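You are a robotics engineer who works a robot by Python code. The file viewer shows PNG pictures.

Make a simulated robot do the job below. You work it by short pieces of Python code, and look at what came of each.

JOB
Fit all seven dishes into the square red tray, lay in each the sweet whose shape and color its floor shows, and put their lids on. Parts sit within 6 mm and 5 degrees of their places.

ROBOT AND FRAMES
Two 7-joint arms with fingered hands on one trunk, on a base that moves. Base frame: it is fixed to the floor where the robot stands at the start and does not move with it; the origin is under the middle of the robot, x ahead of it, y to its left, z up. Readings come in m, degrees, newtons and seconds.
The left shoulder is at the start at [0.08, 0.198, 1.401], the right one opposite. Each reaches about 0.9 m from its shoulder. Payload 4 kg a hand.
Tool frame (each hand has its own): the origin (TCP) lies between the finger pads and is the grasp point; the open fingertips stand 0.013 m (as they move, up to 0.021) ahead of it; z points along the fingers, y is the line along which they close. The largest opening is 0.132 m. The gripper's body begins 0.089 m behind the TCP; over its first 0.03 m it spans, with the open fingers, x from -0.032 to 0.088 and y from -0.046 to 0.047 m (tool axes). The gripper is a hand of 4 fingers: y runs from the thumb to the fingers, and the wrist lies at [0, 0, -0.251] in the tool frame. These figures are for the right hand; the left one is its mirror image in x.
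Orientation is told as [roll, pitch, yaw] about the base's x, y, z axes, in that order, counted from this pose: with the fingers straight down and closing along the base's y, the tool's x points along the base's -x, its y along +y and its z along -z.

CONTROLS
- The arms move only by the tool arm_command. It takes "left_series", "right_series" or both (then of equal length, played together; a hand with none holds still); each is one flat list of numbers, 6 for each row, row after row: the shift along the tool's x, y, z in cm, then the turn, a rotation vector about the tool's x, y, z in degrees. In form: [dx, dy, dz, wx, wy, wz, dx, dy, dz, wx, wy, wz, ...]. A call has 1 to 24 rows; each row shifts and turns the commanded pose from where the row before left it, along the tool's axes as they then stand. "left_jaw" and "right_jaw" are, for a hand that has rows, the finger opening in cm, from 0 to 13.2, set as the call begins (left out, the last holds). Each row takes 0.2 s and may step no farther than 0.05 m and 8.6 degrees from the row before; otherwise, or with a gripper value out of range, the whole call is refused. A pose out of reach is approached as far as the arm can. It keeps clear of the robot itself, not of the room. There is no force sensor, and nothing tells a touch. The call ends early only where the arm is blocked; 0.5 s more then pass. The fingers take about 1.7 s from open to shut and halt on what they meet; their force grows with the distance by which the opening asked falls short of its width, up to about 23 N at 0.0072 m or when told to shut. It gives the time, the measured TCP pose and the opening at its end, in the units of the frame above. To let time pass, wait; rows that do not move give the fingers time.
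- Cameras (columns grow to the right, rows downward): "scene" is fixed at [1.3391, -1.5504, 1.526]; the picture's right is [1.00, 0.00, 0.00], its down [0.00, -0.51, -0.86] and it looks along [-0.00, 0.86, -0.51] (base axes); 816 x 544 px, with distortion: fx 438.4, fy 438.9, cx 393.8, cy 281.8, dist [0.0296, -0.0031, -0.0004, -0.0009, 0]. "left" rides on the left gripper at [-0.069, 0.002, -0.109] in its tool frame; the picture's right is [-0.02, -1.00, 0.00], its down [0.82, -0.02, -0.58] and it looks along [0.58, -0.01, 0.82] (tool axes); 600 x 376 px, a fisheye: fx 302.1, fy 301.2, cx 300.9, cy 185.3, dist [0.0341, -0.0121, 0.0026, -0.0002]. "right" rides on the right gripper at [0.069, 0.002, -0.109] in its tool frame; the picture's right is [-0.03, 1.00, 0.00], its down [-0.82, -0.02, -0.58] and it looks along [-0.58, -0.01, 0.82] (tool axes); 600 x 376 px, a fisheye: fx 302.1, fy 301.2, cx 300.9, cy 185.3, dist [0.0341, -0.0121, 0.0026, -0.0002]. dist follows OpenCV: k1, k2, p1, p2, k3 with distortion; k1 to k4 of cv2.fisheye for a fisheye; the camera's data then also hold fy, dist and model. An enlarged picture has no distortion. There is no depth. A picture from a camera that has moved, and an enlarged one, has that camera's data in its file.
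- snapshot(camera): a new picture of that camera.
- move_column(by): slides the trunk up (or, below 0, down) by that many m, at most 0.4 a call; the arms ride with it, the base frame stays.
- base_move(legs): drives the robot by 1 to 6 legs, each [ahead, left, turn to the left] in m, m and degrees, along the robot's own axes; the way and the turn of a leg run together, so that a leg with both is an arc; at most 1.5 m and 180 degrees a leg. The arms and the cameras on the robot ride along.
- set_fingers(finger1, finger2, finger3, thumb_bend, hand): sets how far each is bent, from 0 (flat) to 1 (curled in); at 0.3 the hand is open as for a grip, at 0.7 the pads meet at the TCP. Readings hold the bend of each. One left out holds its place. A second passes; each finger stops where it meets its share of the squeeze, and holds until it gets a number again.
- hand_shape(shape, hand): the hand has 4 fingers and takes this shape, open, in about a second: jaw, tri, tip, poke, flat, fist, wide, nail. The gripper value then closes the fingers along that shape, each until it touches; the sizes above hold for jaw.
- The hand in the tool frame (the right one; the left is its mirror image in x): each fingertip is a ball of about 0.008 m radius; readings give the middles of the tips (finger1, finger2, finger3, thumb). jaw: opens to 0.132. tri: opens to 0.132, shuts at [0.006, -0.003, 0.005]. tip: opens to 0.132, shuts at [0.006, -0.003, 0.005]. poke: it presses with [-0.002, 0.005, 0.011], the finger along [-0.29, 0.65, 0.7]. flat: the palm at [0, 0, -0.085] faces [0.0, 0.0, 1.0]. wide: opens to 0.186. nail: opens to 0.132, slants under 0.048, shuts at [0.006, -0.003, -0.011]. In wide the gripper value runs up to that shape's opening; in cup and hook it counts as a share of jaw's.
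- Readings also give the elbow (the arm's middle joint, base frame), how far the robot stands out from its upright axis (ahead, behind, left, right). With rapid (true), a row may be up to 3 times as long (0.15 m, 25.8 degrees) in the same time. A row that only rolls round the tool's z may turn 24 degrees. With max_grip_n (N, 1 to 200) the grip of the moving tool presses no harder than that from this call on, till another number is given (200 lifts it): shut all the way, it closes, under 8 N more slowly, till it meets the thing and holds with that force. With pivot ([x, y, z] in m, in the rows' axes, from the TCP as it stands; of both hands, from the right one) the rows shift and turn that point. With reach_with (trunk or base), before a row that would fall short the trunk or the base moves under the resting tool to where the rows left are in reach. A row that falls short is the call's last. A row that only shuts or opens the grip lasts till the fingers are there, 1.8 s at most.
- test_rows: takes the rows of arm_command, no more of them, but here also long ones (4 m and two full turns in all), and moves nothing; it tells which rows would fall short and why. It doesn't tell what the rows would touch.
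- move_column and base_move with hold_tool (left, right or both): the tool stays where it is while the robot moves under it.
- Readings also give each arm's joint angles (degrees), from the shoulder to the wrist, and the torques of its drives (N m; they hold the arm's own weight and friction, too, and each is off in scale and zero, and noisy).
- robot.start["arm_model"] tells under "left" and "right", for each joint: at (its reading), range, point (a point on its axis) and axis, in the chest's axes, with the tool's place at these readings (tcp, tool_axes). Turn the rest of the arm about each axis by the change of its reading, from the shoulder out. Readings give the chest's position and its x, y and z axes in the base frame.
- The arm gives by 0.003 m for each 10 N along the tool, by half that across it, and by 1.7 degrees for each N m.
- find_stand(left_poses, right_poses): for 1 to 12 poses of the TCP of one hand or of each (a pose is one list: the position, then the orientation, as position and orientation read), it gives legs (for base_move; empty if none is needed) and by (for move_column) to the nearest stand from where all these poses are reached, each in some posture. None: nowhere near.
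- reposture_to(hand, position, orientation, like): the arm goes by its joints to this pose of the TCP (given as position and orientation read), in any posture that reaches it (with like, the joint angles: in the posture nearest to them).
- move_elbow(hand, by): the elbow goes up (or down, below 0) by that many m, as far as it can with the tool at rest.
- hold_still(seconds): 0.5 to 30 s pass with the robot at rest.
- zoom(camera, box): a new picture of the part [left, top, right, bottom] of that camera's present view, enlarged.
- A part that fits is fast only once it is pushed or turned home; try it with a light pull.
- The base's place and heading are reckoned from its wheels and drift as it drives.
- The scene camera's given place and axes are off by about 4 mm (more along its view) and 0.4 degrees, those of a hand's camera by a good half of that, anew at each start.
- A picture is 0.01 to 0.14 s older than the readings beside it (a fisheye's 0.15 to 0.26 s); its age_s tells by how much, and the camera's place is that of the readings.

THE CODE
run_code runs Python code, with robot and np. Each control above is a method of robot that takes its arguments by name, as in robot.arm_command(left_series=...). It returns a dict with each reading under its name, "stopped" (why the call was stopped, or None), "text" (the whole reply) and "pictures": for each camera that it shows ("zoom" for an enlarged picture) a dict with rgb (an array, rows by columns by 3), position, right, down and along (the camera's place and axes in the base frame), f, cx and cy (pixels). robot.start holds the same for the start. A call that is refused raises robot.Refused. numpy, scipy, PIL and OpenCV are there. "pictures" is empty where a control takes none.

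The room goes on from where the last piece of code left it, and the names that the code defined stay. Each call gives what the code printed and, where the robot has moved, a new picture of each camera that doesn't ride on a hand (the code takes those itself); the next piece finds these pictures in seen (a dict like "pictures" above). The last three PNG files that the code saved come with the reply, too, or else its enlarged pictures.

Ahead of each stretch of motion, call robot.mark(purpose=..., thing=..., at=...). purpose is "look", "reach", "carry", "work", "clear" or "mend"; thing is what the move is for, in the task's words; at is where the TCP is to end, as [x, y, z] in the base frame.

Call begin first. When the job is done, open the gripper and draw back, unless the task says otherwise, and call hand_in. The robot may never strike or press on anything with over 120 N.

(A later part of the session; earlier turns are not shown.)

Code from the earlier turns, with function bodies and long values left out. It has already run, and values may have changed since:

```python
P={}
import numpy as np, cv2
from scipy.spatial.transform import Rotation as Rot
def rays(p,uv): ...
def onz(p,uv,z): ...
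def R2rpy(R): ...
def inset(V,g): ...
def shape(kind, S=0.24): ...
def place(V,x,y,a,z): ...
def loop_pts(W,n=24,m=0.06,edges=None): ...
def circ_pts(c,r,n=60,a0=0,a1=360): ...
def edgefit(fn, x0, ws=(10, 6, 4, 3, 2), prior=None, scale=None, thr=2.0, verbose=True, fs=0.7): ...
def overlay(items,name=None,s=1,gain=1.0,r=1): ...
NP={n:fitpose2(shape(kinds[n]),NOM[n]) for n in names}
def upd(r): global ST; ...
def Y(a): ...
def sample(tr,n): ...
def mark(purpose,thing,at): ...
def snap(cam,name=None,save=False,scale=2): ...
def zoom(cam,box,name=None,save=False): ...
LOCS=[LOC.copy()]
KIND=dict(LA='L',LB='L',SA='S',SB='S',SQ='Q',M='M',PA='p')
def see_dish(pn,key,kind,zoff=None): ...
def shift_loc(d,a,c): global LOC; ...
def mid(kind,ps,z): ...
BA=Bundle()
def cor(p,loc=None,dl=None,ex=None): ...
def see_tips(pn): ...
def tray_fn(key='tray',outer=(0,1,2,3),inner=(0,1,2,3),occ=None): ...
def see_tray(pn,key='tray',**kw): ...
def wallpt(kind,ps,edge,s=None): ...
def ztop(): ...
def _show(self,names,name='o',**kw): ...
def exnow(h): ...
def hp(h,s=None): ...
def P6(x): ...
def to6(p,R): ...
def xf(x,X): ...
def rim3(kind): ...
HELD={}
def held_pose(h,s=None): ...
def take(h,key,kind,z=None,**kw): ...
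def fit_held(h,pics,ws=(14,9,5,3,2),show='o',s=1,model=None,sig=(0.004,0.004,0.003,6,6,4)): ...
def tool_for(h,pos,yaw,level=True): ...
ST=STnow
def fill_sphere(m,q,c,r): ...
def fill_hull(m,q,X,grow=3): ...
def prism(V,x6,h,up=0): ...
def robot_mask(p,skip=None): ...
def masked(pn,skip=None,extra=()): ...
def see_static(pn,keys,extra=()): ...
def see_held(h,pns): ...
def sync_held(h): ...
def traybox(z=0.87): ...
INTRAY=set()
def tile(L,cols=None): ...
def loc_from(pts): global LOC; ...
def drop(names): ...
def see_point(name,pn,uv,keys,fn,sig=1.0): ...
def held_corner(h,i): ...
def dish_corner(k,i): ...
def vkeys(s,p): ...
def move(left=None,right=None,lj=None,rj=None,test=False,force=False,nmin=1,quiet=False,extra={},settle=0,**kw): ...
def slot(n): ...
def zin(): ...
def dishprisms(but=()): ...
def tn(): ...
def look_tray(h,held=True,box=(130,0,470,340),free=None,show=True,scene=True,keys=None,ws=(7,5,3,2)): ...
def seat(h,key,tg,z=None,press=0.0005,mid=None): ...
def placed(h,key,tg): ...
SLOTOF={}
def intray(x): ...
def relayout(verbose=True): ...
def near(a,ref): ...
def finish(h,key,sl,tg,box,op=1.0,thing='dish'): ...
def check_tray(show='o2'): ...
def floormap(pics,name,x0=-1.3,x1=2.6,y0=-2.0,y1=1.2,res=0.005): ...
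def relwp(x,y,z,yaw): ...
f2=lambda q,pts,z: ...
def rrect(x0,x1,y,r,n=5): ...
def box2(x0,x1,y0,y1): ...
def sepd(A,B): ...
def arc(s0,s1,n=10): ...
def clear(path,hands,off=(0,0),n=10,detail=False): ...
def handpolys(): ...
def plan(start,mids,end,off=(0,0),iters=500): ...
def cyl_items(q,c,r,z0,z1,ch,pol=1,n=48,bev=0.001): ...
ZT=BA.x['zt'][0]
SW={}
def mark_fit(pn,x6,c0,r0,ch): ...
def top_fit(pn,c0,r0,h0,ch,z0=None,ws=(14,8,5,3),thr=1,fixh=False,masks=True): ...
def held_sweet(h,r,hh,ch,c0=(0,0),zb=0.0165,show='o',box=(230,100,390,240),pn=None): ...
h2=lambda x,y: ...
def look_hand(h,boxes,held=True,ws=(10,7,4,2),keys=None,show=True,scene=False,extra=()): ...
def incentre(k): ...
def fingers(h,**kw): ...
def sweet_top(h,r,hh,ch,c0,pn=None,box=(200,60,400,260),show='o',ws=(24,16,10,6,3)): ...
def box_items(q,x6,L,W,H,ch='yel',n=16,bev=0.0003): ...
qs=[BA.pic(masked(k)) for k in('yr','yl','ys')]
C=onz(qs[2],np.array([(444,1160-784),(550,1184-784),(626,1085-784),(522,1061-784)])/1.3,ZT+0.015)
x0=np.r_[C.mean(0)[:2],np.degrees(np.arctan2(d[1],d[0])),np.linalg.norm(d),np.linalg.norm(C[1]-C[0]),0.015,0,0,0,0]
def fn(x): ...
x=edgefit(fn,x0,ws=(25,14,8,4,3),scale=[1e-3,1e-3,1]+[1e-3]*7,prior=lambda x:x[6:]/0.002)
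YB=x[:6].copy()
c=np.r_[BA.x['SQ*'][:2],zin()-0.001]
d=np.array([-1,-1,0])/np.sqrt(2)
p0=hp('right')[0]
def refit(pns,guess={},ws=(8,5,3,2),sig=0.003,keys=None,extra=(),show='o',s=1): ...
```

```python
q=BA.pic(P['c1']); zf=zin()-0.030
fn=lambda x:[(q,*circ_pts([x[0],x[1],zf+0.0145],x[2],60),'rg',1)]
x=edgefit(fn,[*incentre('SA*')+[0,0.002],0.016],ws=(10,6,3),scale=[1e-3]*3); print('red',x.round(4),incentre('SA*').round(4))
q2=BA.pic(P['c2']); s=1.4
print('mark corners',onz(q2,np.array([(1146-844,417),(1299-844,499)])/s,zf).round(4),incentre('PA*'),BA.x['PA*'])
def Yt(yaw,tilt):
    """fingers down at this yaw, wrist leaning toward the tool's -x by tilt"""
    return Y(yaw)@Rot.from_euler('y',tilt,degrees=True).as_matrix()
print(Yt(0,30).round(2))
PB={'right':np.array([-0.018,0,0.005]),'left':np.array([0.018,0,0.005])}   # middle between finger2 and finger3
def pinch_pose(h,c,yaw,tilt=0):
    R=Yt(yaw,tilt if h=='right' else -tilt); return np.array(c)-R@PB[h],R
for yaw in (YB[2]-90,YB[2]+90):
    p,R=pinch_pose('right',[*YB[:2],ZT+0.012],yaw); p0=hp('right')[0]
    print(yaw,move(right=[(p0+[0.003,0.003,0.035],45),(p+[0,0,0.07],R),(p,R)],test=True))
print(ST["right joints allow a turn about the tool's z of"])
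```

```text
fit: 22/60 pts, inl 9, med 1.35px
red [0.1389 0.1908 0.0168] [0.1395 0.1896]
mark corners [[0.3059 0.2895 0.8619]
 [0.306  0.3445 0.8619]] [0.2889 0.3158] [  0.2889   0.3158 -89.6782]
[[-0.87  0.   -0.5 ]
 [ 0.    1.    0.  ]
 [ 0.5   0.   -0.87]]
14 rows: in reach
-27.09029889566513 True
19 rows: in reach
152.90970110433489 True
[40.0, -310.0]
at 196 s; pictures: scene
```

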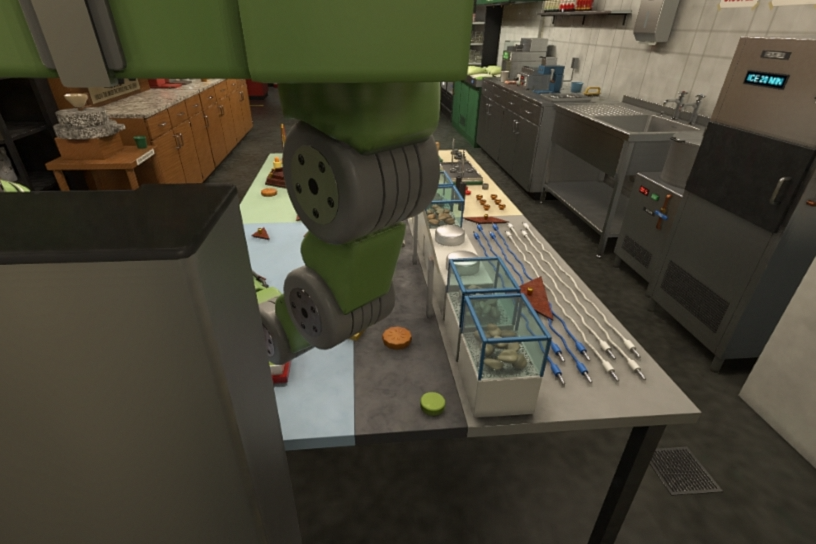

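```python
p,R=pinch_pose('right',[*YB[:2],ZT+0.012],YB[2]+90); p0=hp('right')[0]
mark('reach','yellow sweet',p)
move(right=[(p0+[0.002,0.002,0.002],45,0.03),(p0+[0.004,0.004,0.03],45,0.1)],quiet=True)
move(right=[((p0+p)/2+[0,0,0.075],100),(p+[0,0,0.035],R)],rj=13.2,w=41)
upd(robot.hand_shape(shape='wide',hand='right')); print(ST['right_fingertips'],ST['right_bend'])
fingers('right',finger2=0.475,finger3=0.475)
snap('right','r',save=True)
```

```text
right [0.4932 0.3128 0.9017] [  0.1  -0.1 153. ] gap 0.1307 q [-2.0, 5.4, 41.9, 50.6, 138.9, 120.7, -13.1]
base [ 0.307 -0.238 89.196] chest z 1.4033 t 200.2 stopped None
[[0.0172, 0.1022, -0.0121], [-0.0178, 0.1017, -0.0122], [-0.0178, -0.1021, -0.0117], [0.019, -0.1001, -0.0141]] [0.02, 0.03, 0.03, 0.0]
right bend [0.02, 0.23, 0.24, 0.0] tips [[0.0173, 0.1021, -0.0131], [-0.0186, 0.0806, 0.0011], [-0.018, -0.0812, 0.0013], [0.019, -0.1001, -0.0141]] gap 0.1874 None
at 202 s; pictures: scene, r.png
```

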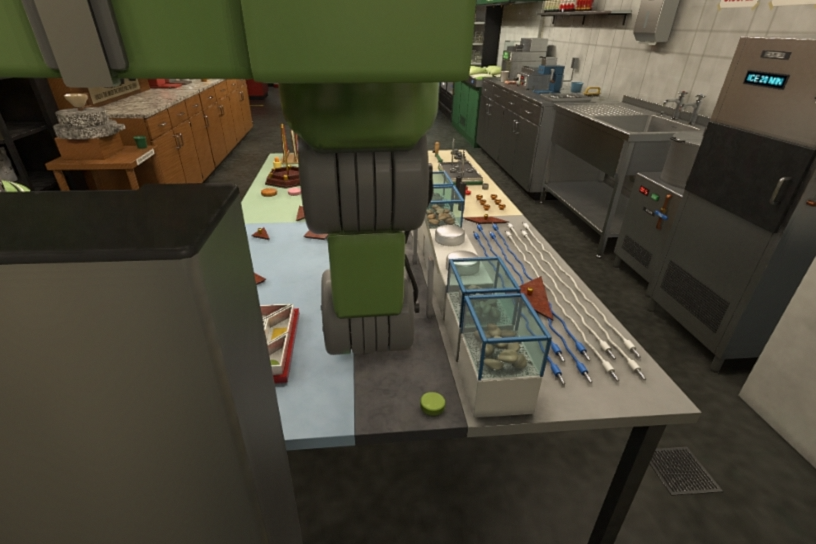

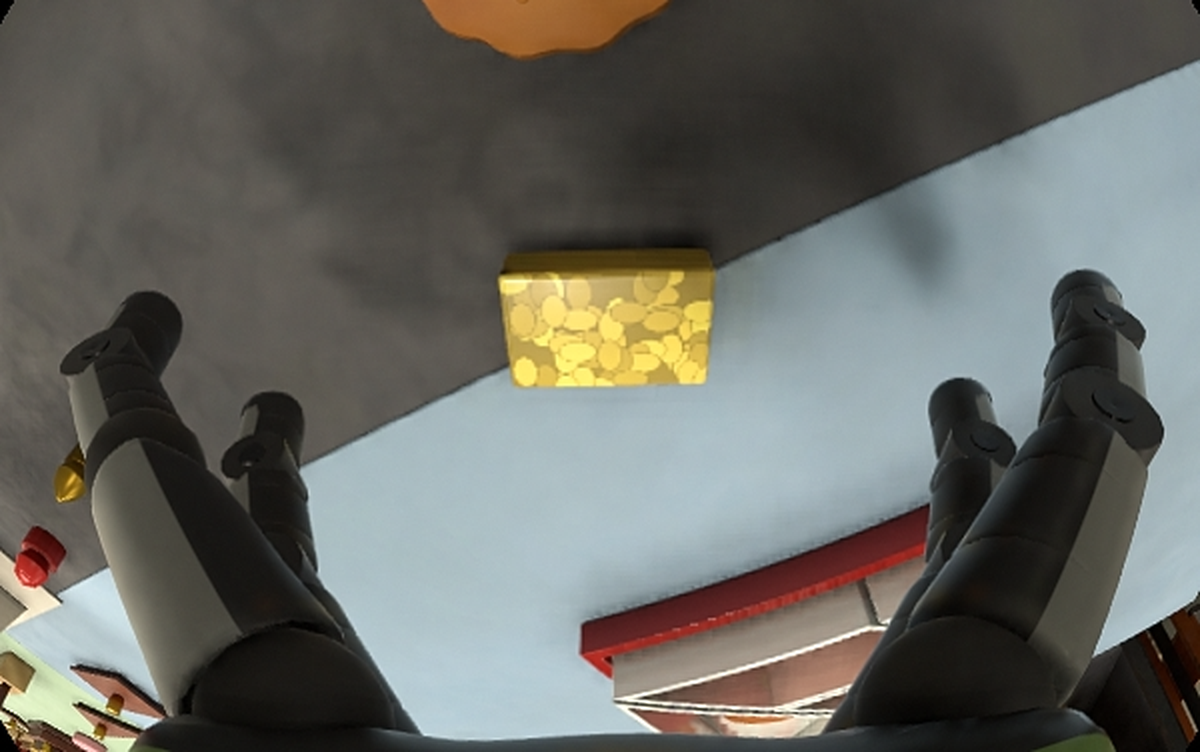

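```python
r=robot.snapshot(camera='right'); print({k:v for k,v in r.items() if k not in('pictures',)})
upd(r)
zoom('right',(220,80,390,230),'yh'); q=BA.pic(P['yh'])
fn=lambda x:box_items(q,[x[0],x[1],ZT,0,0,x[2]],x[3],x[4],YB[5])
x=edgefit(fn,YB[:5],ws=(25,14,8,4,3),scale=[1e-3,1e-3,1,1e-3,1e-3]); print(x.round(4),YB.round(4)); overlay(fn(x),'o'); yb=x
```

```text
{'stopped': None, 'text': 'taken', 'taken': ''}
  fit: 64/64 pts, inl 62, med 0.14px
[ 0.4758  0.3218 62.906   0.0577  0.0374] [ 0.4755  0.32   62.9097  0.0573  0.0366  0.0157]
at 202 s; pictures: o.png
```

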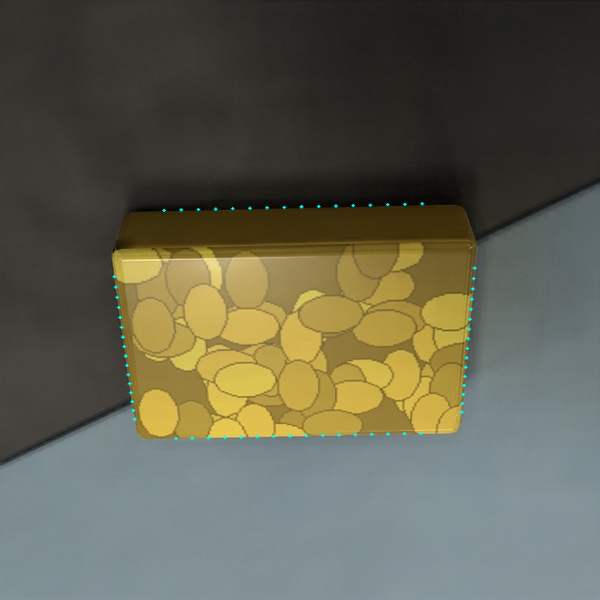

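```python
snap('right','r',save=True,scale=1.3); print(ST['time_s'])
```

```text
202.4
at 202 s; pictures: r.png
```

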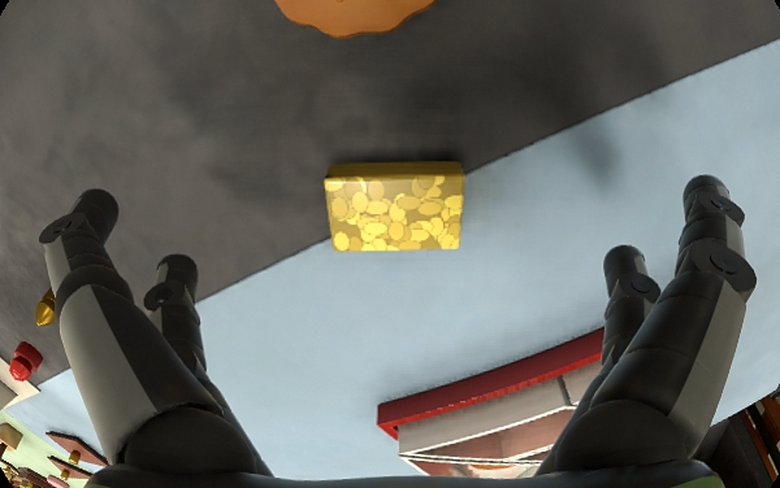

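```python
n=look_hand('right',[(280,240,470,376)],held=False,show=False,ws=(6,4,2))
q=BA.pic(P['yh']); x=edgefit(fn,yb,ws=(8,4,3),scale=[1e-3,1e-3,1,1e-3,1e-3]); print(x.round(4)); yb=x
p,R=pinch_pose('right',[*yb[:2],ZT+0.0115],yb[2]+90)
move(right=[(p+[0,0,0.022],R,0.04),(p,R,0.035)],settle=1)
print(ST['right_bend'],ST['right_fingertips'],ST['right_shape'])
snap('right','r',save=True)
```

```text
right202.4_0:tray: 1/168 inl 1 med 0.76;  right202.4_0:LA*: 0/120 inl 0 med -1.00;  right202.4_0:LB*: 35/120 inl 35 med 0.17;  right202.4_0:M*: 0/120 inl 0 med -1.00;  right202.4_0:PA*: 89/160 inl 88 med 0.39;  right202.4_0:SA*: 0/120 inl 0 med -1.00;  right202.4_0:SB*: 18/120 inl 18 med 0.22;  right202.4_0:SQ*: 0/160 inl 0 med -1.00;
right at [0.4915 0.3124 0.9013] [ -0.12  -0.12 152.87]
  fit: 64/64 pts, inl 62, med 0.13px
[ 0.4758  0.3217 62.9129  0.0577  0.0374]
right [0.4921 0.3127 0.8676] [  0.1   0.  152.9] gap 0.1874 q [-2.1, 7.1, 38.2, 46.9, 143.3, 112.5, -8.4]
base [ 0.307 -0.238 89.196] chest z 1.4033 t 204.5 stopped None
[0.02, 0.4, 0.4, 0.0] [[0.0173, 0.1021, -0.0131], [-0.0181, 0.0573, 0.0066], [-0.0187, -0.0568, 0.0073], [0.019, -0.1001, -0.0141]] fingers
at 205 s; pictures: scene, r.png
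```

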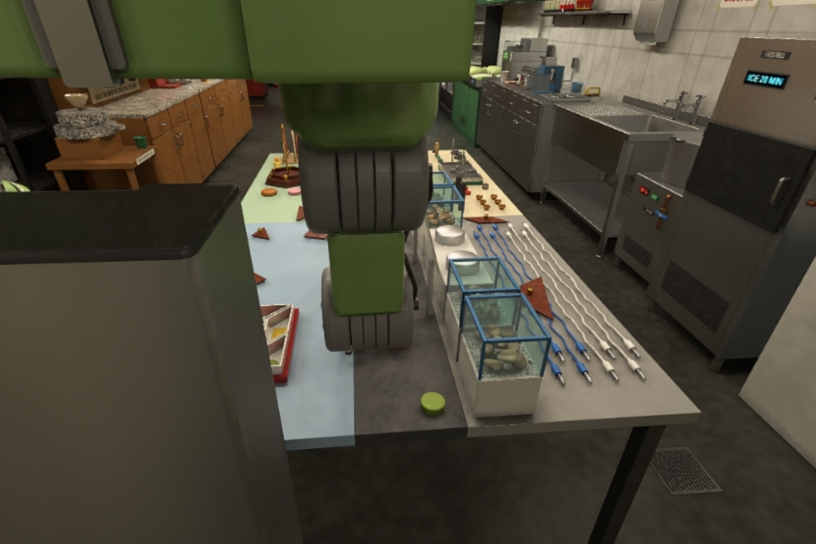

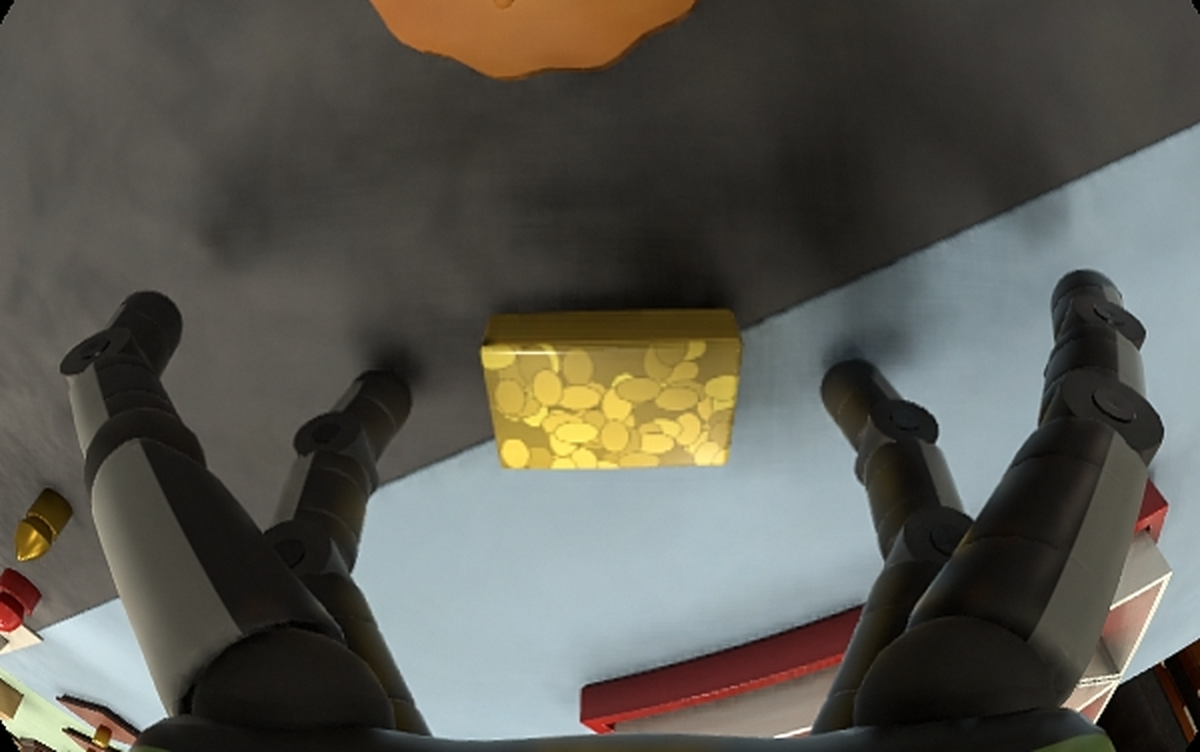

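```python
fingers('right',finger2=0.65,finger3=0.65)
snap('right','r',save=True,scale=1.5)
```

```text
right bend [0.02, 0.53, 0.53, 0.0] tips [[0.0173, 0.1021, -0.0131], [-0.0186, 0.0364, 0.0081], [-0.0183, -0.0357, 0.008], [0.019, -0.1001, -0.0141]] gap 0.1874 None
at 206 s; pictures: scene, r.png
```

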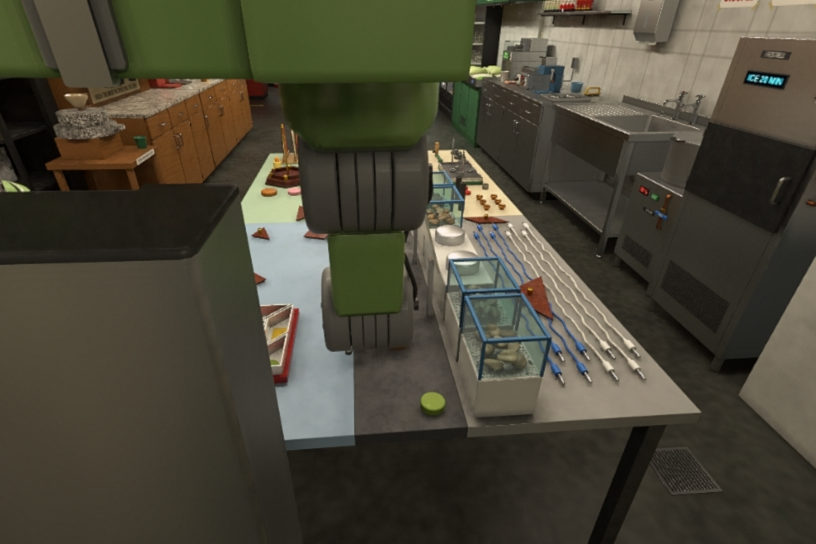

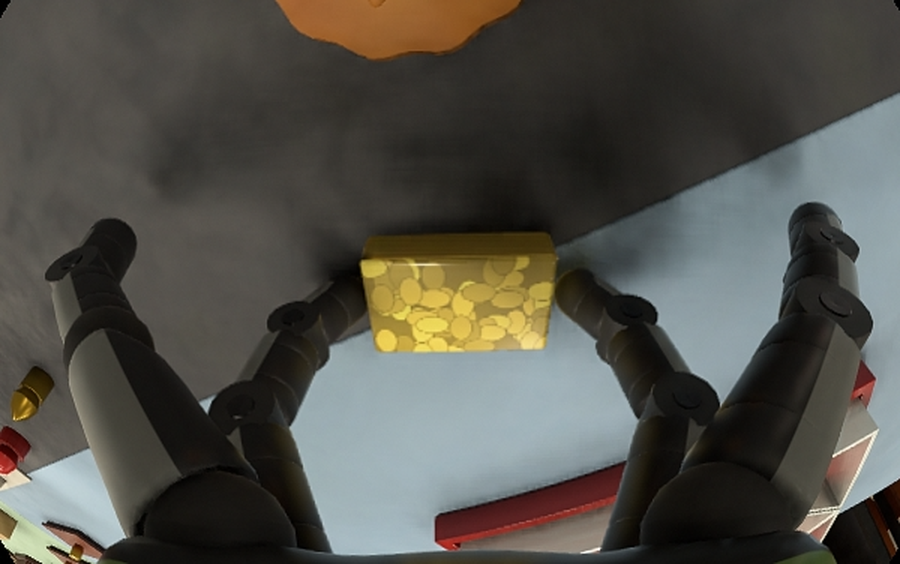

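```python
q=BA.pic(P['r']); tp,tR=q['toolT']
def onx(q,uv,x):
    tp,tR=q['toolT']; o=tR.T@(q['position']-tp); d=rays(q,uv)@tR; return o+d*((x-o[0])/d[:,0])[:,None]
print(onx(q,np.array([(291,320),(630,310),(237,407),(687,402)])/1.5,-0.0075).round(4))
# bar in the hand
def take_sweet(h,x6,V,hh):
    tp,tR=hp(h); p,R=P6(x6); HELD[h]=dict(key='sweet',kind=None,V=V,h=hh,rel=(tR.T@(p-tp),tR.T@R))
zoom('right',(225,130,390,260),'yh2'); q=BA.pic(P['yh2'])
fn=lambda x:box_items(q,[x[0],x[1],ZT,0,0,x[2]],0.0575,0.037,YB[5])
x=edgefit(fn,yb[:3],ws=(14,8,4,3),scale=[1e-3,1e-3,1]); print(x.round(4))
take_sweet('right',[x[0],x[1],ZT+YB[5],0,0,x[2]],box2(-.0287,.0287,-.0185,.0185),YB[5])
zf=zin()-0.030
tg=incentre('PA*'); ang=near(BA.x['PA*'][2]+180,90)
p1,R1=tool_for('right',[*tg,zin()+0.008+YB[5]],ang); p0,R0=hp('right'); print(p1,R2rpy(R1))
mark('carry','yellow sweet',p1-[0,0,0.025])
move(right=[(p0+[0,0,0.012],R0,0.05),(p0+[-0.01,0,0.06],R0,0.12),(p1+[0.04,0,0.02],R1,0.16),(p1,R1,0.08)],settle=2)
print(ST['right_bend'],ST['right_fingertips'])
snap('right','r',save=True)
```

```text
[[-0.0075 -0.0465 -0.0166]
 [-0.0075  0.0467 -0.0154]
 [-0.0075 -0.0515 -0.0476]
 [-0.0075  0.0507 -0.0488]]
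  fit: 45/64 pts, inl 28, med 0.72px
[ 0.4758  0.321  62.8391]
[0.308  0.3158 0.9168] [   0.1466   -0.0093 -179.5745]
right [0.3074 0.3173 0.9164] [   0.4    0.4 -179.7] gap 0.1874 q [-23.3, 17.0, 39.0, 38.5, 140.9, 116.5, -16.8]
base [ 0.307 -0.238 89.196] chest z 1.4058 t 208.8 stopped None
[0.02, 0.53, 0.53, 0.0] [[0.0173, 0.1021, -0.0131], [-0.0183, 0.0353, 0.0081], [-0.0177, -0.0358, 0.0073], [0.019, -0.1001, -0.0141]]
at 209 s; pictures: scene, r.png
```

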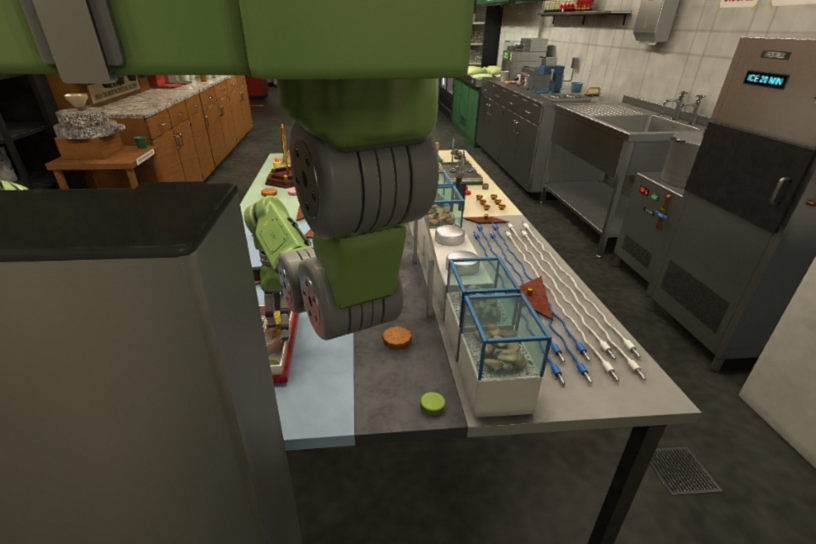

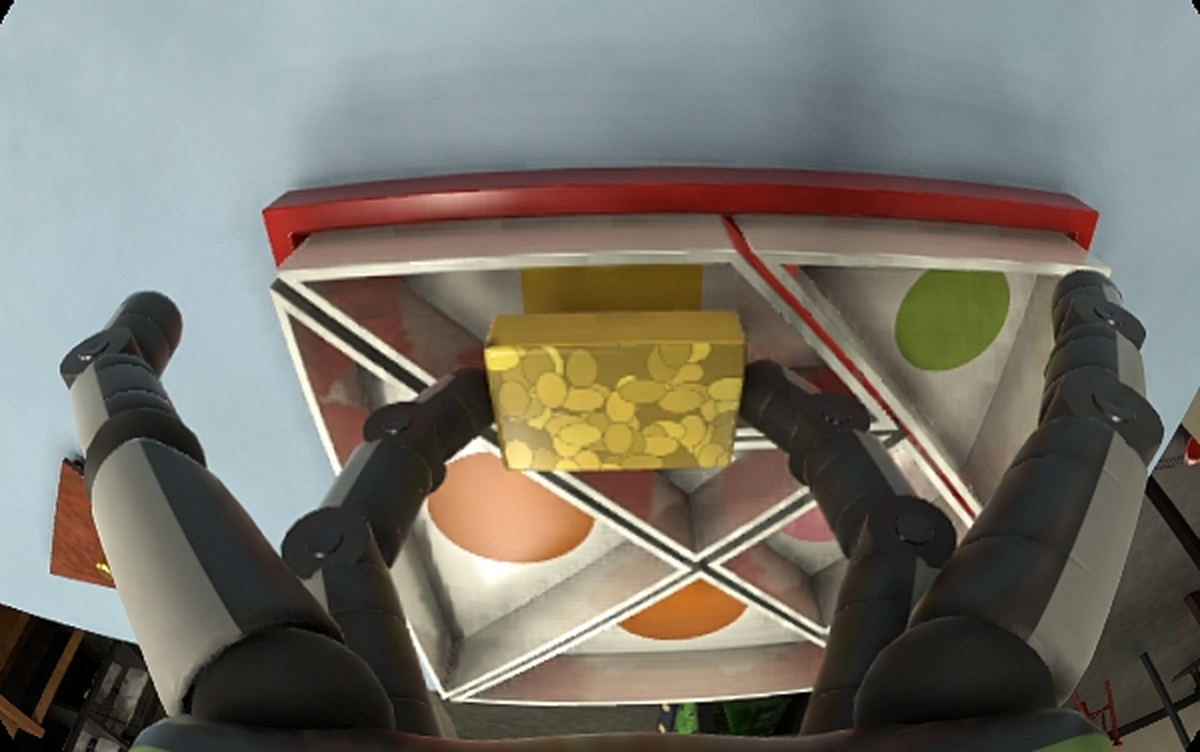

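```python
def held_box(h,pn,show='o2'):
    q=BA.pic(P[pn]); x0=held_pose(h); hh=HELD[h]['h']
    def fn(x):
        p,R=P6(x); f=to6(p-R@[0,0,hh],R); its=box_items(q,f,0.0575,0.037,hh,ch='col',n=24); return its
    x=edgefit(fn,x0,ws=(8,5,3),scale=[1e-3]*3+[1]*3,prior=lambda x:(x-x0)/np.array([0.002,0.002,0.001,3,1,3]))
    tp,tR=hp(h); p,R=P6(x); HELD[h]['rel']=(tR.T@(p-tp),tR.T@R); print('held',x.round(4)); overlay(fn(x),show); return x
n=look_hand('right',[(110,70,330,290),(330,70,560,300),(180,200,430,376)],held=False,ws=(7,4,2),show=True)
zoom('right',(225,130,390,260),'yh3'); x=held_box('right','yh3')
```

```text
right208.8_0:tray: 9/168 inl 7 med 0.60;  right208.8_0:LA*: 2/120 inl 2 med 0.30;  right208.8_0:LB*: 39/120 inl 29 med 0.30;  right208.8_0:M*: 0/120 inl 0 med -1.00;  right208.8_0:PA*: 60/160 inl 60 med 0.21;  right208.8_0:SA*: 0/120 inl 0 med -1.00;  right208.8_0:SB*: 23/120 inl 23 med 0.11;  right208.8_0:SQ*: 0/160 inl 0 med -1.00;  right208.8_1:tray: 13/168 inl 2 med 1.53;  right208.8_1:LA*: 24/120 inl 24 med 0.16;  right208.8_1:LB*: 3/120 inl 3 med 0.17;  right208.8_1:M*: 62/120 inl 38 med 0.61;  right208.8_1:PA*: 45/160 inl 45 med 0.26;  right208.8_1:SA*: 0/120 inl 0 med -1.00;  right208.8_1:SB*: 30/120 inl 30 med 0.16;  right208.8_1:SQ*: 58/160 inl 47 med 0.16;  right208.8_2:tray: 0/168 inl 0 med -1.00;  right208.8_2:LA*: 93/120 inl 93 med 0.18;  right208.8_2:LB*: 68/120 inl 68 med 0.16;  right208.8_2:M*: 10/120 inl 8 med 0.27;  right208.8_2:PA*: 42/160 inl 40 med 0.23;  right208.8_2:SA*: 0/120 inl 0 med -1.00;  right208.8_2:SB*: 54/120 inl 54 med 0.15;  right208.8_2:SQ*: 41/160 inl 39 med 0.14;
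right at [0.3068 0.3163 0.9153] [   0.31    0.41 -179.68]
  fit: 68/96 pts, inl 62, med 0.18px
held [ 0.2874  0.316   0.913   4.2629  0.2811 90.1628]
at 209 s; pictures: o.png, o2.png
```

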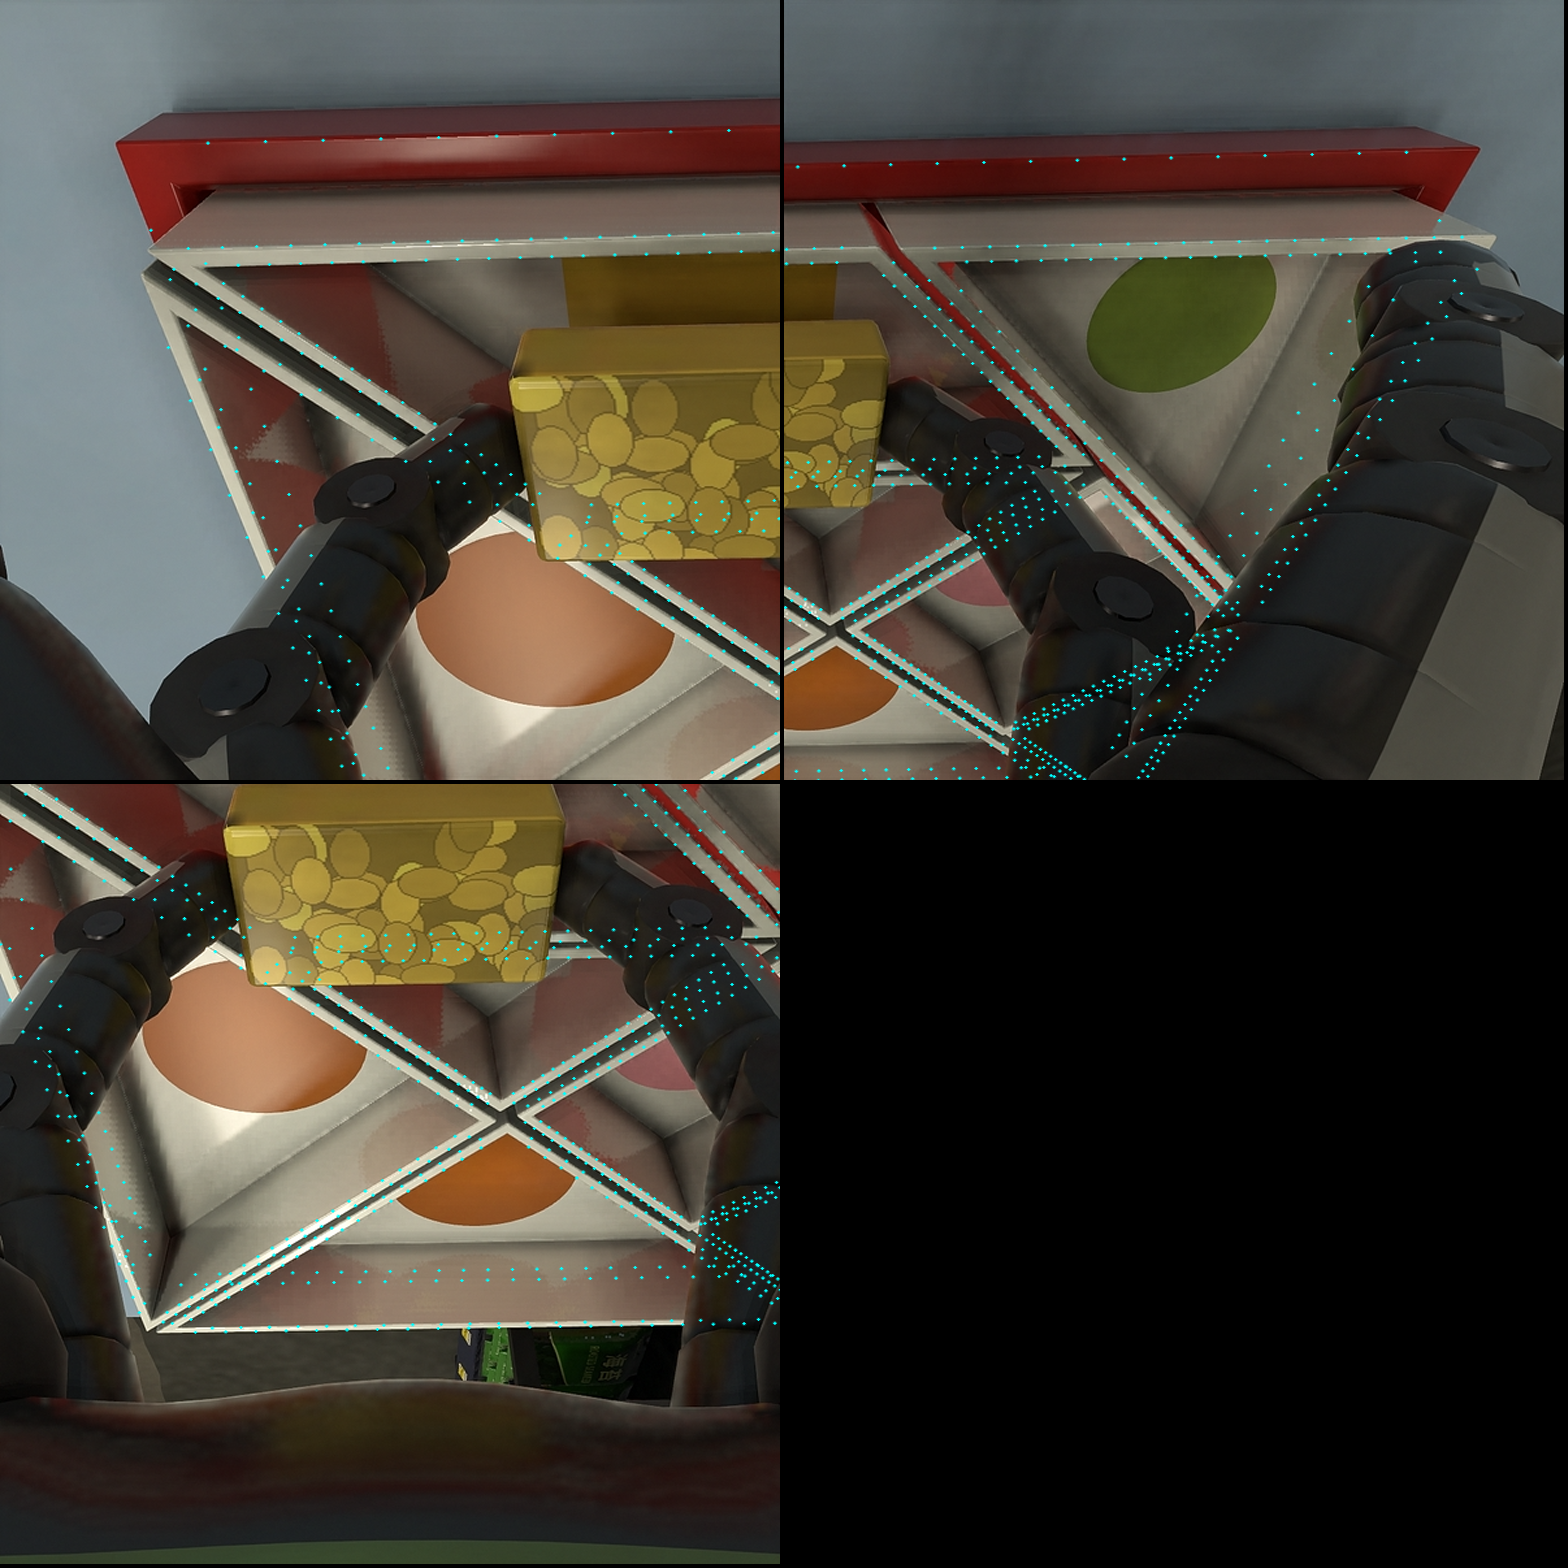

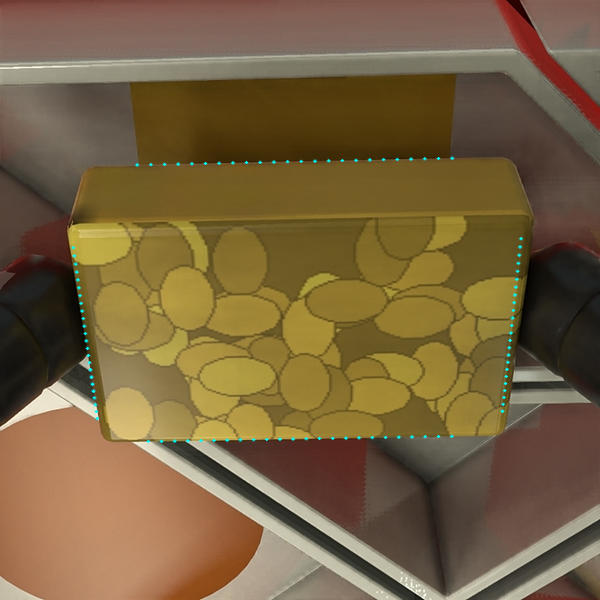

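```python
R1=Y(BA.x['PA*'][2]-90); p1=np.r_[incentre('PA*'),zin()-0.0075]-R1@np.array([-0.018,0,0.008])
move(right=[(p1+[0,0,0.012],R1,0.05),(p1,R1,0.03)])
mark('clear','yellow sweet',p1+[0,0,0.04])
fingers('right',finger2=0.585,finger3=0.585)
snap('right','r',save=True)
```

```text
right [0.3074 0.318  0.8936] [  -0.1    0.  -179.7] gap 0.1874 q [-23.2, 17.5, 35.5, 38.8, 143.7, 111.6, -14.3]
base [ 0.307 -0.238 89.196] chest z 1.4058 t 210.1 stopped None
right bend [0.02, 0.53, 0.53, 0.0] tips [[0.0173, 0.1021, -0.0131], [-0.0183, 0.0353, 0.0081], [-0.0177, -0.0358, 0.0073], [0.019, -0.1001, -0.0141]] gap 0.1879 None
at 211 s; pictures: scene, r.png
```

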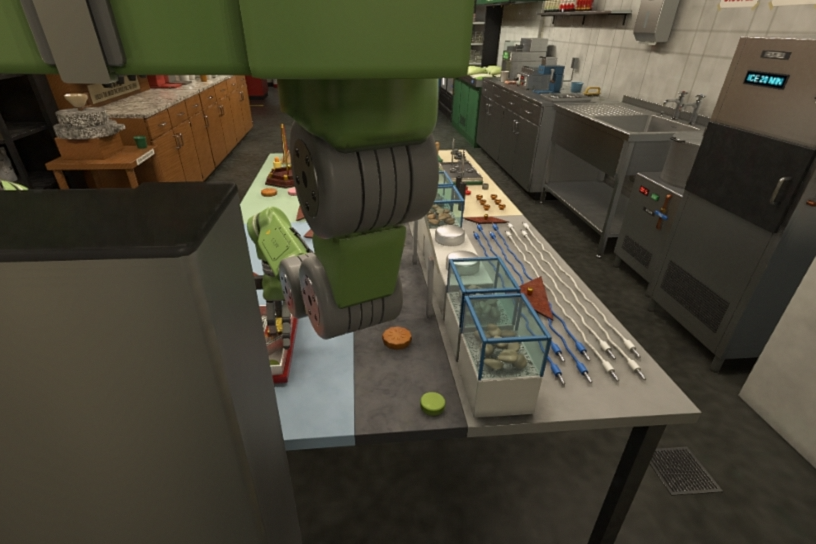

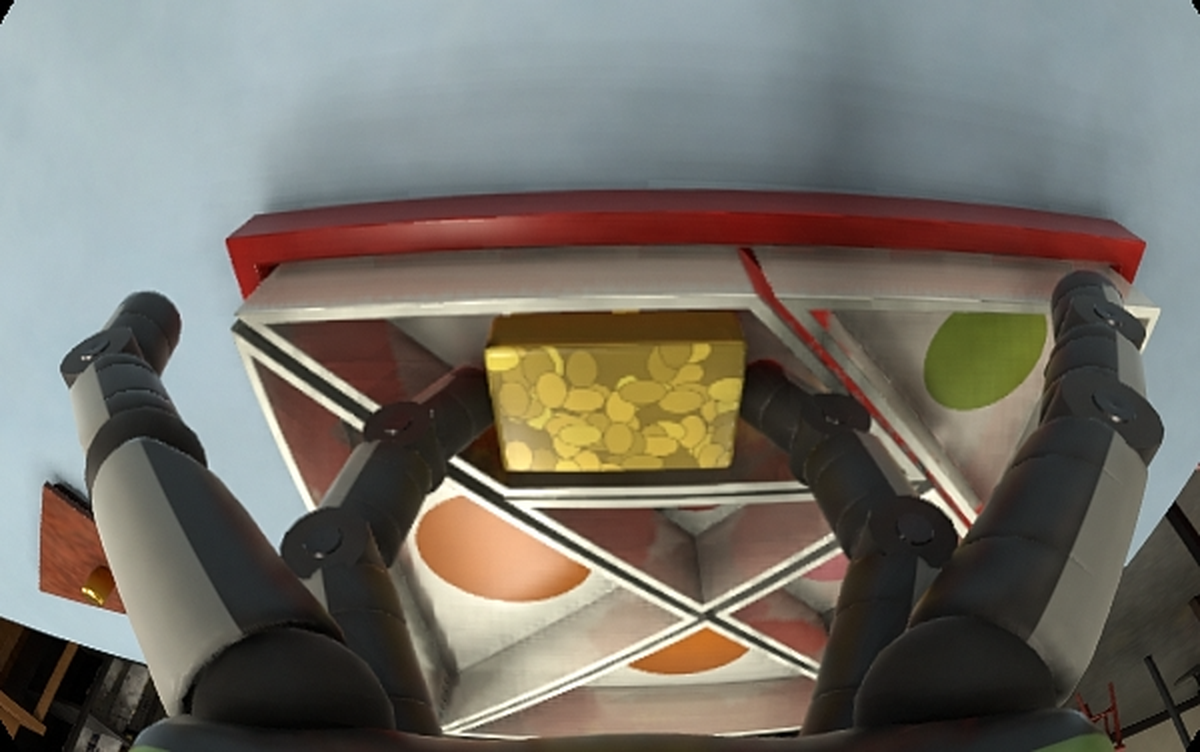

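```python
fingers('right',finger2=0.51,finger3=0.51)
snap('right','r',save=True)
```

```text
right bend [0.02, 0.52, 0.52, 0.0] tips [[0.0173, 0.1021, -0.0131], [-0.0181, 0.0363, 0.0071], [-0.0174, -0.0383, 0.0061], [0.019, -0.1001, -0.0141]] gap 0.1879 None
at 212 s; pictures: scene, r.png
```

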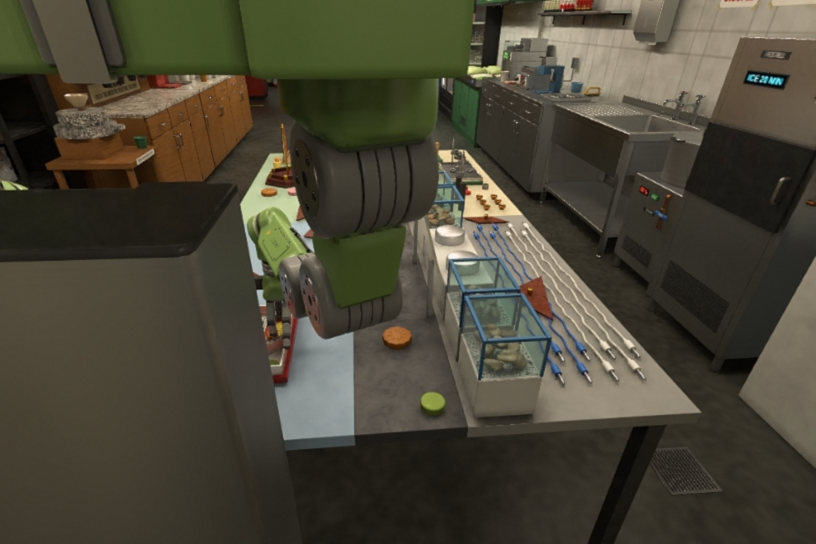

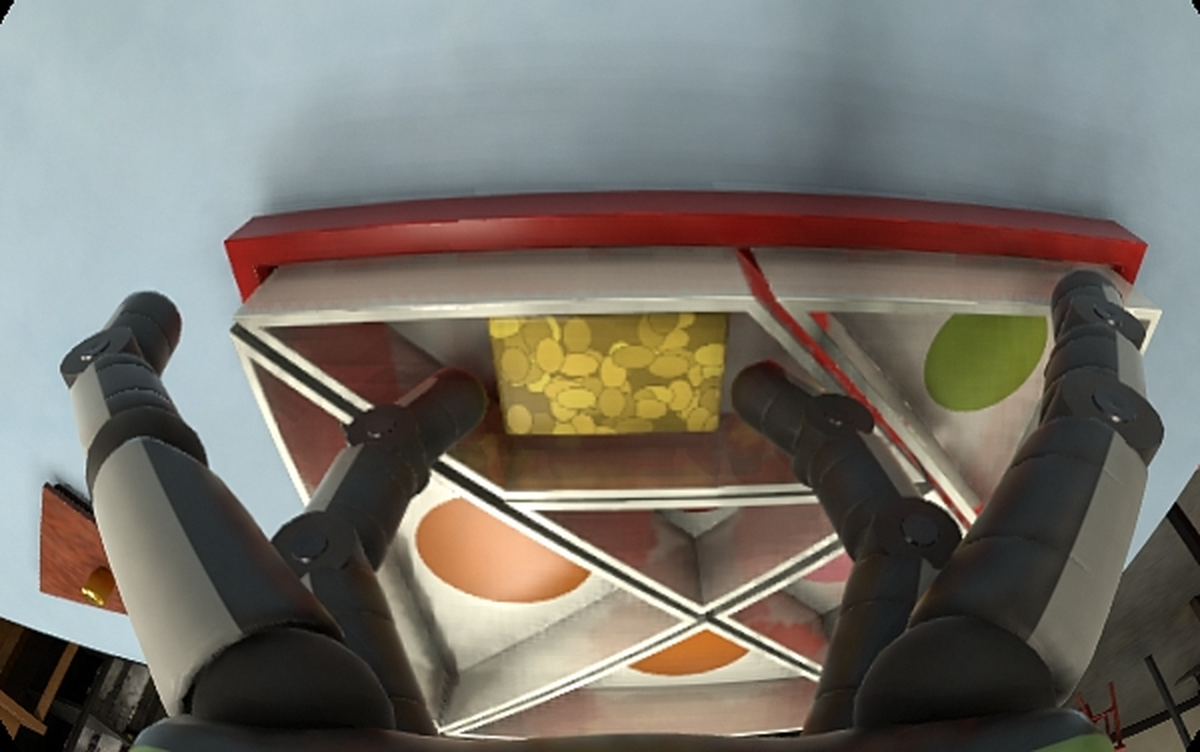

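```python
HELD.pop('right',None)
zoom('right',(90,100,330,300),'c1'); zoom('right',(330,100,590,320),'c2'); zoom('right',(190,140,430,376),'c3')
n=refit(['c1','c2','c3'],{'PA*':np.zeros(3)},ws=(5,3,2),show=None)
q=BA.pic(P['c3']); zf=zin()-0.030
fn=lambda x:[(q,*loop_pts(place(box2(-.0284,.0284,-.0182,.0182),*x,zf+YB[5]-0.0004),20,0.25,edges=[0,1,3]),'col',0)]
x=edgefit(fn,[*incentre('PA*'),-90],ws=(12,8,5,3),scale=[1e-3,1e-3,1]); print('bar',x.round(4),'dish',BA.x['PA*'].round(4)); overlay(fn(x),'o',s=1.5)
print(SW['moonA'],incentre('LA*'),incentre('LB*'),incentre('M*'))
sc=snap('scene'); q=cor(sc)
print(onz(cor(P['s1']),[(538,452),(668,450),(432,236),(440,235)],ZT).round(3))
```

```text
pts 747 inl 717 med 0.21
offsets {'L1': [-1.3, -0.2], 'L2': [-1.3, 1.9], 'M': [1.4, -1.1], 'S1': [2.4, -0.5], 'Q': [0.3, -1.1], 'S2': [1.5, 2.2], 'P': [1.5, 1.0]}
gaps [('L1|wallu-', 2.3), ('L1|L2', 2.9), ('L1|Q', 3.1), ('L2|wallu-', 3.3), ('L2|wallv+', 1.6), ('L2|S2', 3.2), ('L2|P', 3.6), ('M|wallu+', 2.0), ('M|wallv-', 2.4), ('M|S1', 1.9), ('M|Q', 2.1), ('M|P', 2.4), ('S1|wallv-', 2.8), ('S1|Q', -0.5), ('Q|wallv-', 2.8), ('S2|P', 1.2), ('P|wallu+', 1.9), ('P|wallv+', 3.4)]
angles {'L1': 0.0, 'L2': -0.01, 'M': -0.13, 'P': 0.36, 'S1': -0.32, 'S2': -0.12, 'Q': -0.21}
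  fit: 60/60 pts, inl 57, med 0.25px
bar [  0.287    0.3173 -89.7055] dish [  0.2885   0.3163 -89.5903]
[0.5777 0.2793 0.0341 0.0189] [0.1254 0.285 ] [0.1956 0.3575] [0.2833 0.1993]
[[0.713 0.032 0.851]
 [0.829 0.024 0.851]
 [0.669 0.368 0.851]
 [0.679 0.37  0.851]]
at 212 s; pictures: o.png
```

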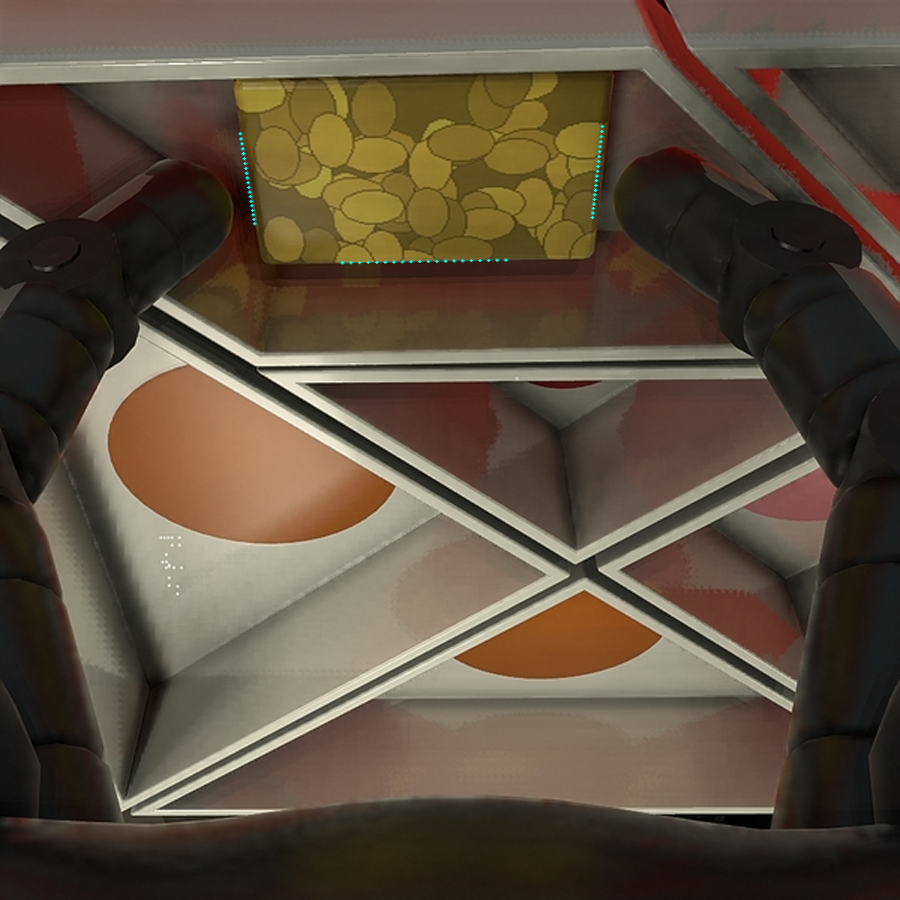

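```python
def fchain(y,x,zt=0.007):
    sg=np.sign(y); ay=abs(y); a=np.radians(np.interp(ay,[0.008,0.023,0.036,0.042,0.074,0.102],[44,33,23.6,20,-2,-22]))
    z=np.interp(ay,[0,0.06,0.08,0.102],[zt,zt,0.001,-0.013]); t=np.array([x,y,z]); dip=t+[0,sg*0.026*np.sin(a),-0.026*np.cos(a)]
    pip=np.array([x,sg*np.interp(ay,[0.008,0.036,0.074,0.102],[0.043,0.051,0.064,0.072]),-0.048])
    S=[(t+(dip-t)*f,0.008+0.0006*min(1,f*3)) for f in np.linspace(0,1,9)]+[(dip,0.0108)]+[(dip+(pip-dip)*f,0.011) for f in (0.33,0.66,1)]
    return S
def segd(X,W):
    d=np.full(len(X),9.)
    for a,b in zip(W,np.roll(W,-1,0)):
        t=np.clip((X-a)@(b-a)/((b-a)@(b-a)),0,1); d=np.minimum(d,np.linalg.norm(X-a-t[:,None]*(b-a),axis=1))
    return d
def wallclear(S,p,R):
    C=np.array([s[0] for s in S])@R.T+p; r=np.array([s[1] for s in S]); d=np.full(len(C),9.)
    for k in INTRAY: d=np.minimum(d,segd(C[:,:2],place(inset(shape(KIND[k]),0.00225),*BA.x[k],0)[:,:2])-0.00155)
    return float(np.min(np.hypot(np.maximum(d,0),np.maximum(C[:,2]-zin(),0))-r))
PB={'right':np.array([-0.018,0,0.007]),'left':np.array([0.018,0,0.007])}
def lay_clear(h,c,yaw,tilt,r,depth,op=0.002,off=0.0,spare=0.102):
    """sweet's middle at c; pinch axis off its middle toward the leaning side"""
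    d=-Y(yaw)[:,0]*(1 if h=='right' else -1); p,R=pinch_pose(h,np.r_[np.array(c)+d[:2]*off,zin()-depth],yaw,tilt); y=np.sqrt((r+0.008)**2-off**2)+op; x=PB[h][0]
    return round(wallclear(fchain(y,x)+fchain(-y,x),p,R)*1e3,1),round(wallclear(fchain(spare,-x)+fchain(-spare,-x),p,R)*1e3,1)
for tilt in (15,20,25): print('moon',tilt,[lay_clear('right',incentre('LA*'),180,tilt,0.034,d) for d in (0.012,0.018)])
dM=np.array([-1,1])/np.sqrt(2)
for tilt in (20,25,30,35):
    for sh,off in ((0.002,0),(0.002,0.003),(0.002,0.005),(0.003,0.004)):
        print('green',tilt,sh,off,[lay_clear('right',incentre('M*')+dM*sh,135,tilt,0.025,d,off=off) for d in (0.0,0.010,0.019)],lay_clear('right',incentre('M*')+dM*sh,135,tilt,0.025,0.010,off=off,spare=0.05)[1])
```

```text
moon 15 [(5.5, 14.1), (3.8, 10.0)]
moon 20 [(6.2, 16.0), (4.9, 11.6)]
moon 25 [(6.7, 17.8), (6.0, 13.1)]
green 20 0.002 0 [(-0.0, 55.3), (-1.5, 48.5), (-3.9, 40.8)] 15.5
green 20 0.002 0.003 [(2.1, 53.5), (0.7, 47.4), (-1.9, 39.8)] 13.4
green 20 0.002 0.005 [(3.6, 52.3), (2.3, 46.7), (-0.5, 39.0)] 12.0
green 20 0.003 0.004 [(3.5, 52.3), (2.2, 46.7), (-0.5, 39.0)] 12.0
green 25 0.002 0 [(-0.0, 54.6), (-0.8, 47.6), (-2.9, 39.8)] 15.1
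green 25 0.002 0.003 [(2.2, 52.9), (1.3, 46.6), (-0.8, 38.7)] 13.1
green 25 0.002 0.005 [(3.8, 51.8), (2.9, 45.9), (0.6, 38.0)] 11.7
green 25 0.003 0.004 [(3.7, 51.8), (2.8, 45.9), (0.6, 38.0)] 11.7
green 30 0.002 0 [(-0.0, 53.8), (-0.3, 46.6), (-1.9, 38.5)] 15.0
green 30 0.002 0.003 [(2.2, 52.2), (1.9, 45.5), (0.2, 37.5)] 13.0
green 30 0.002 0.005 [(3.8, 51.2), (3.4, 44.8), (1.7, 36.9)] 11.7
green 30 0.003 0.004 [(3.7, 51.2), (3.3, 44.8), (1.7, 36.9)] 11.7
green 35 0.002 0 [(-0.0, 52.9), (-0.0, 45.1), (-0.8, 37.0)] 14.9
green 35 0.002 0.003 [(2.2, 51.4), (2.2, 44.2), (0.2, 36.1)] 13.1
green 35 0.002 0.005 [(3.8, 50.4), (3.4, 43.5), (-0.9, 35.5)] 11.9
green 35 0.003 0.004 [(3.7, 50.4), (3.4, 43.5), (-0.9, 35.5)] 11.9
at 212 s; pictures: none, as the robot has not moved
```

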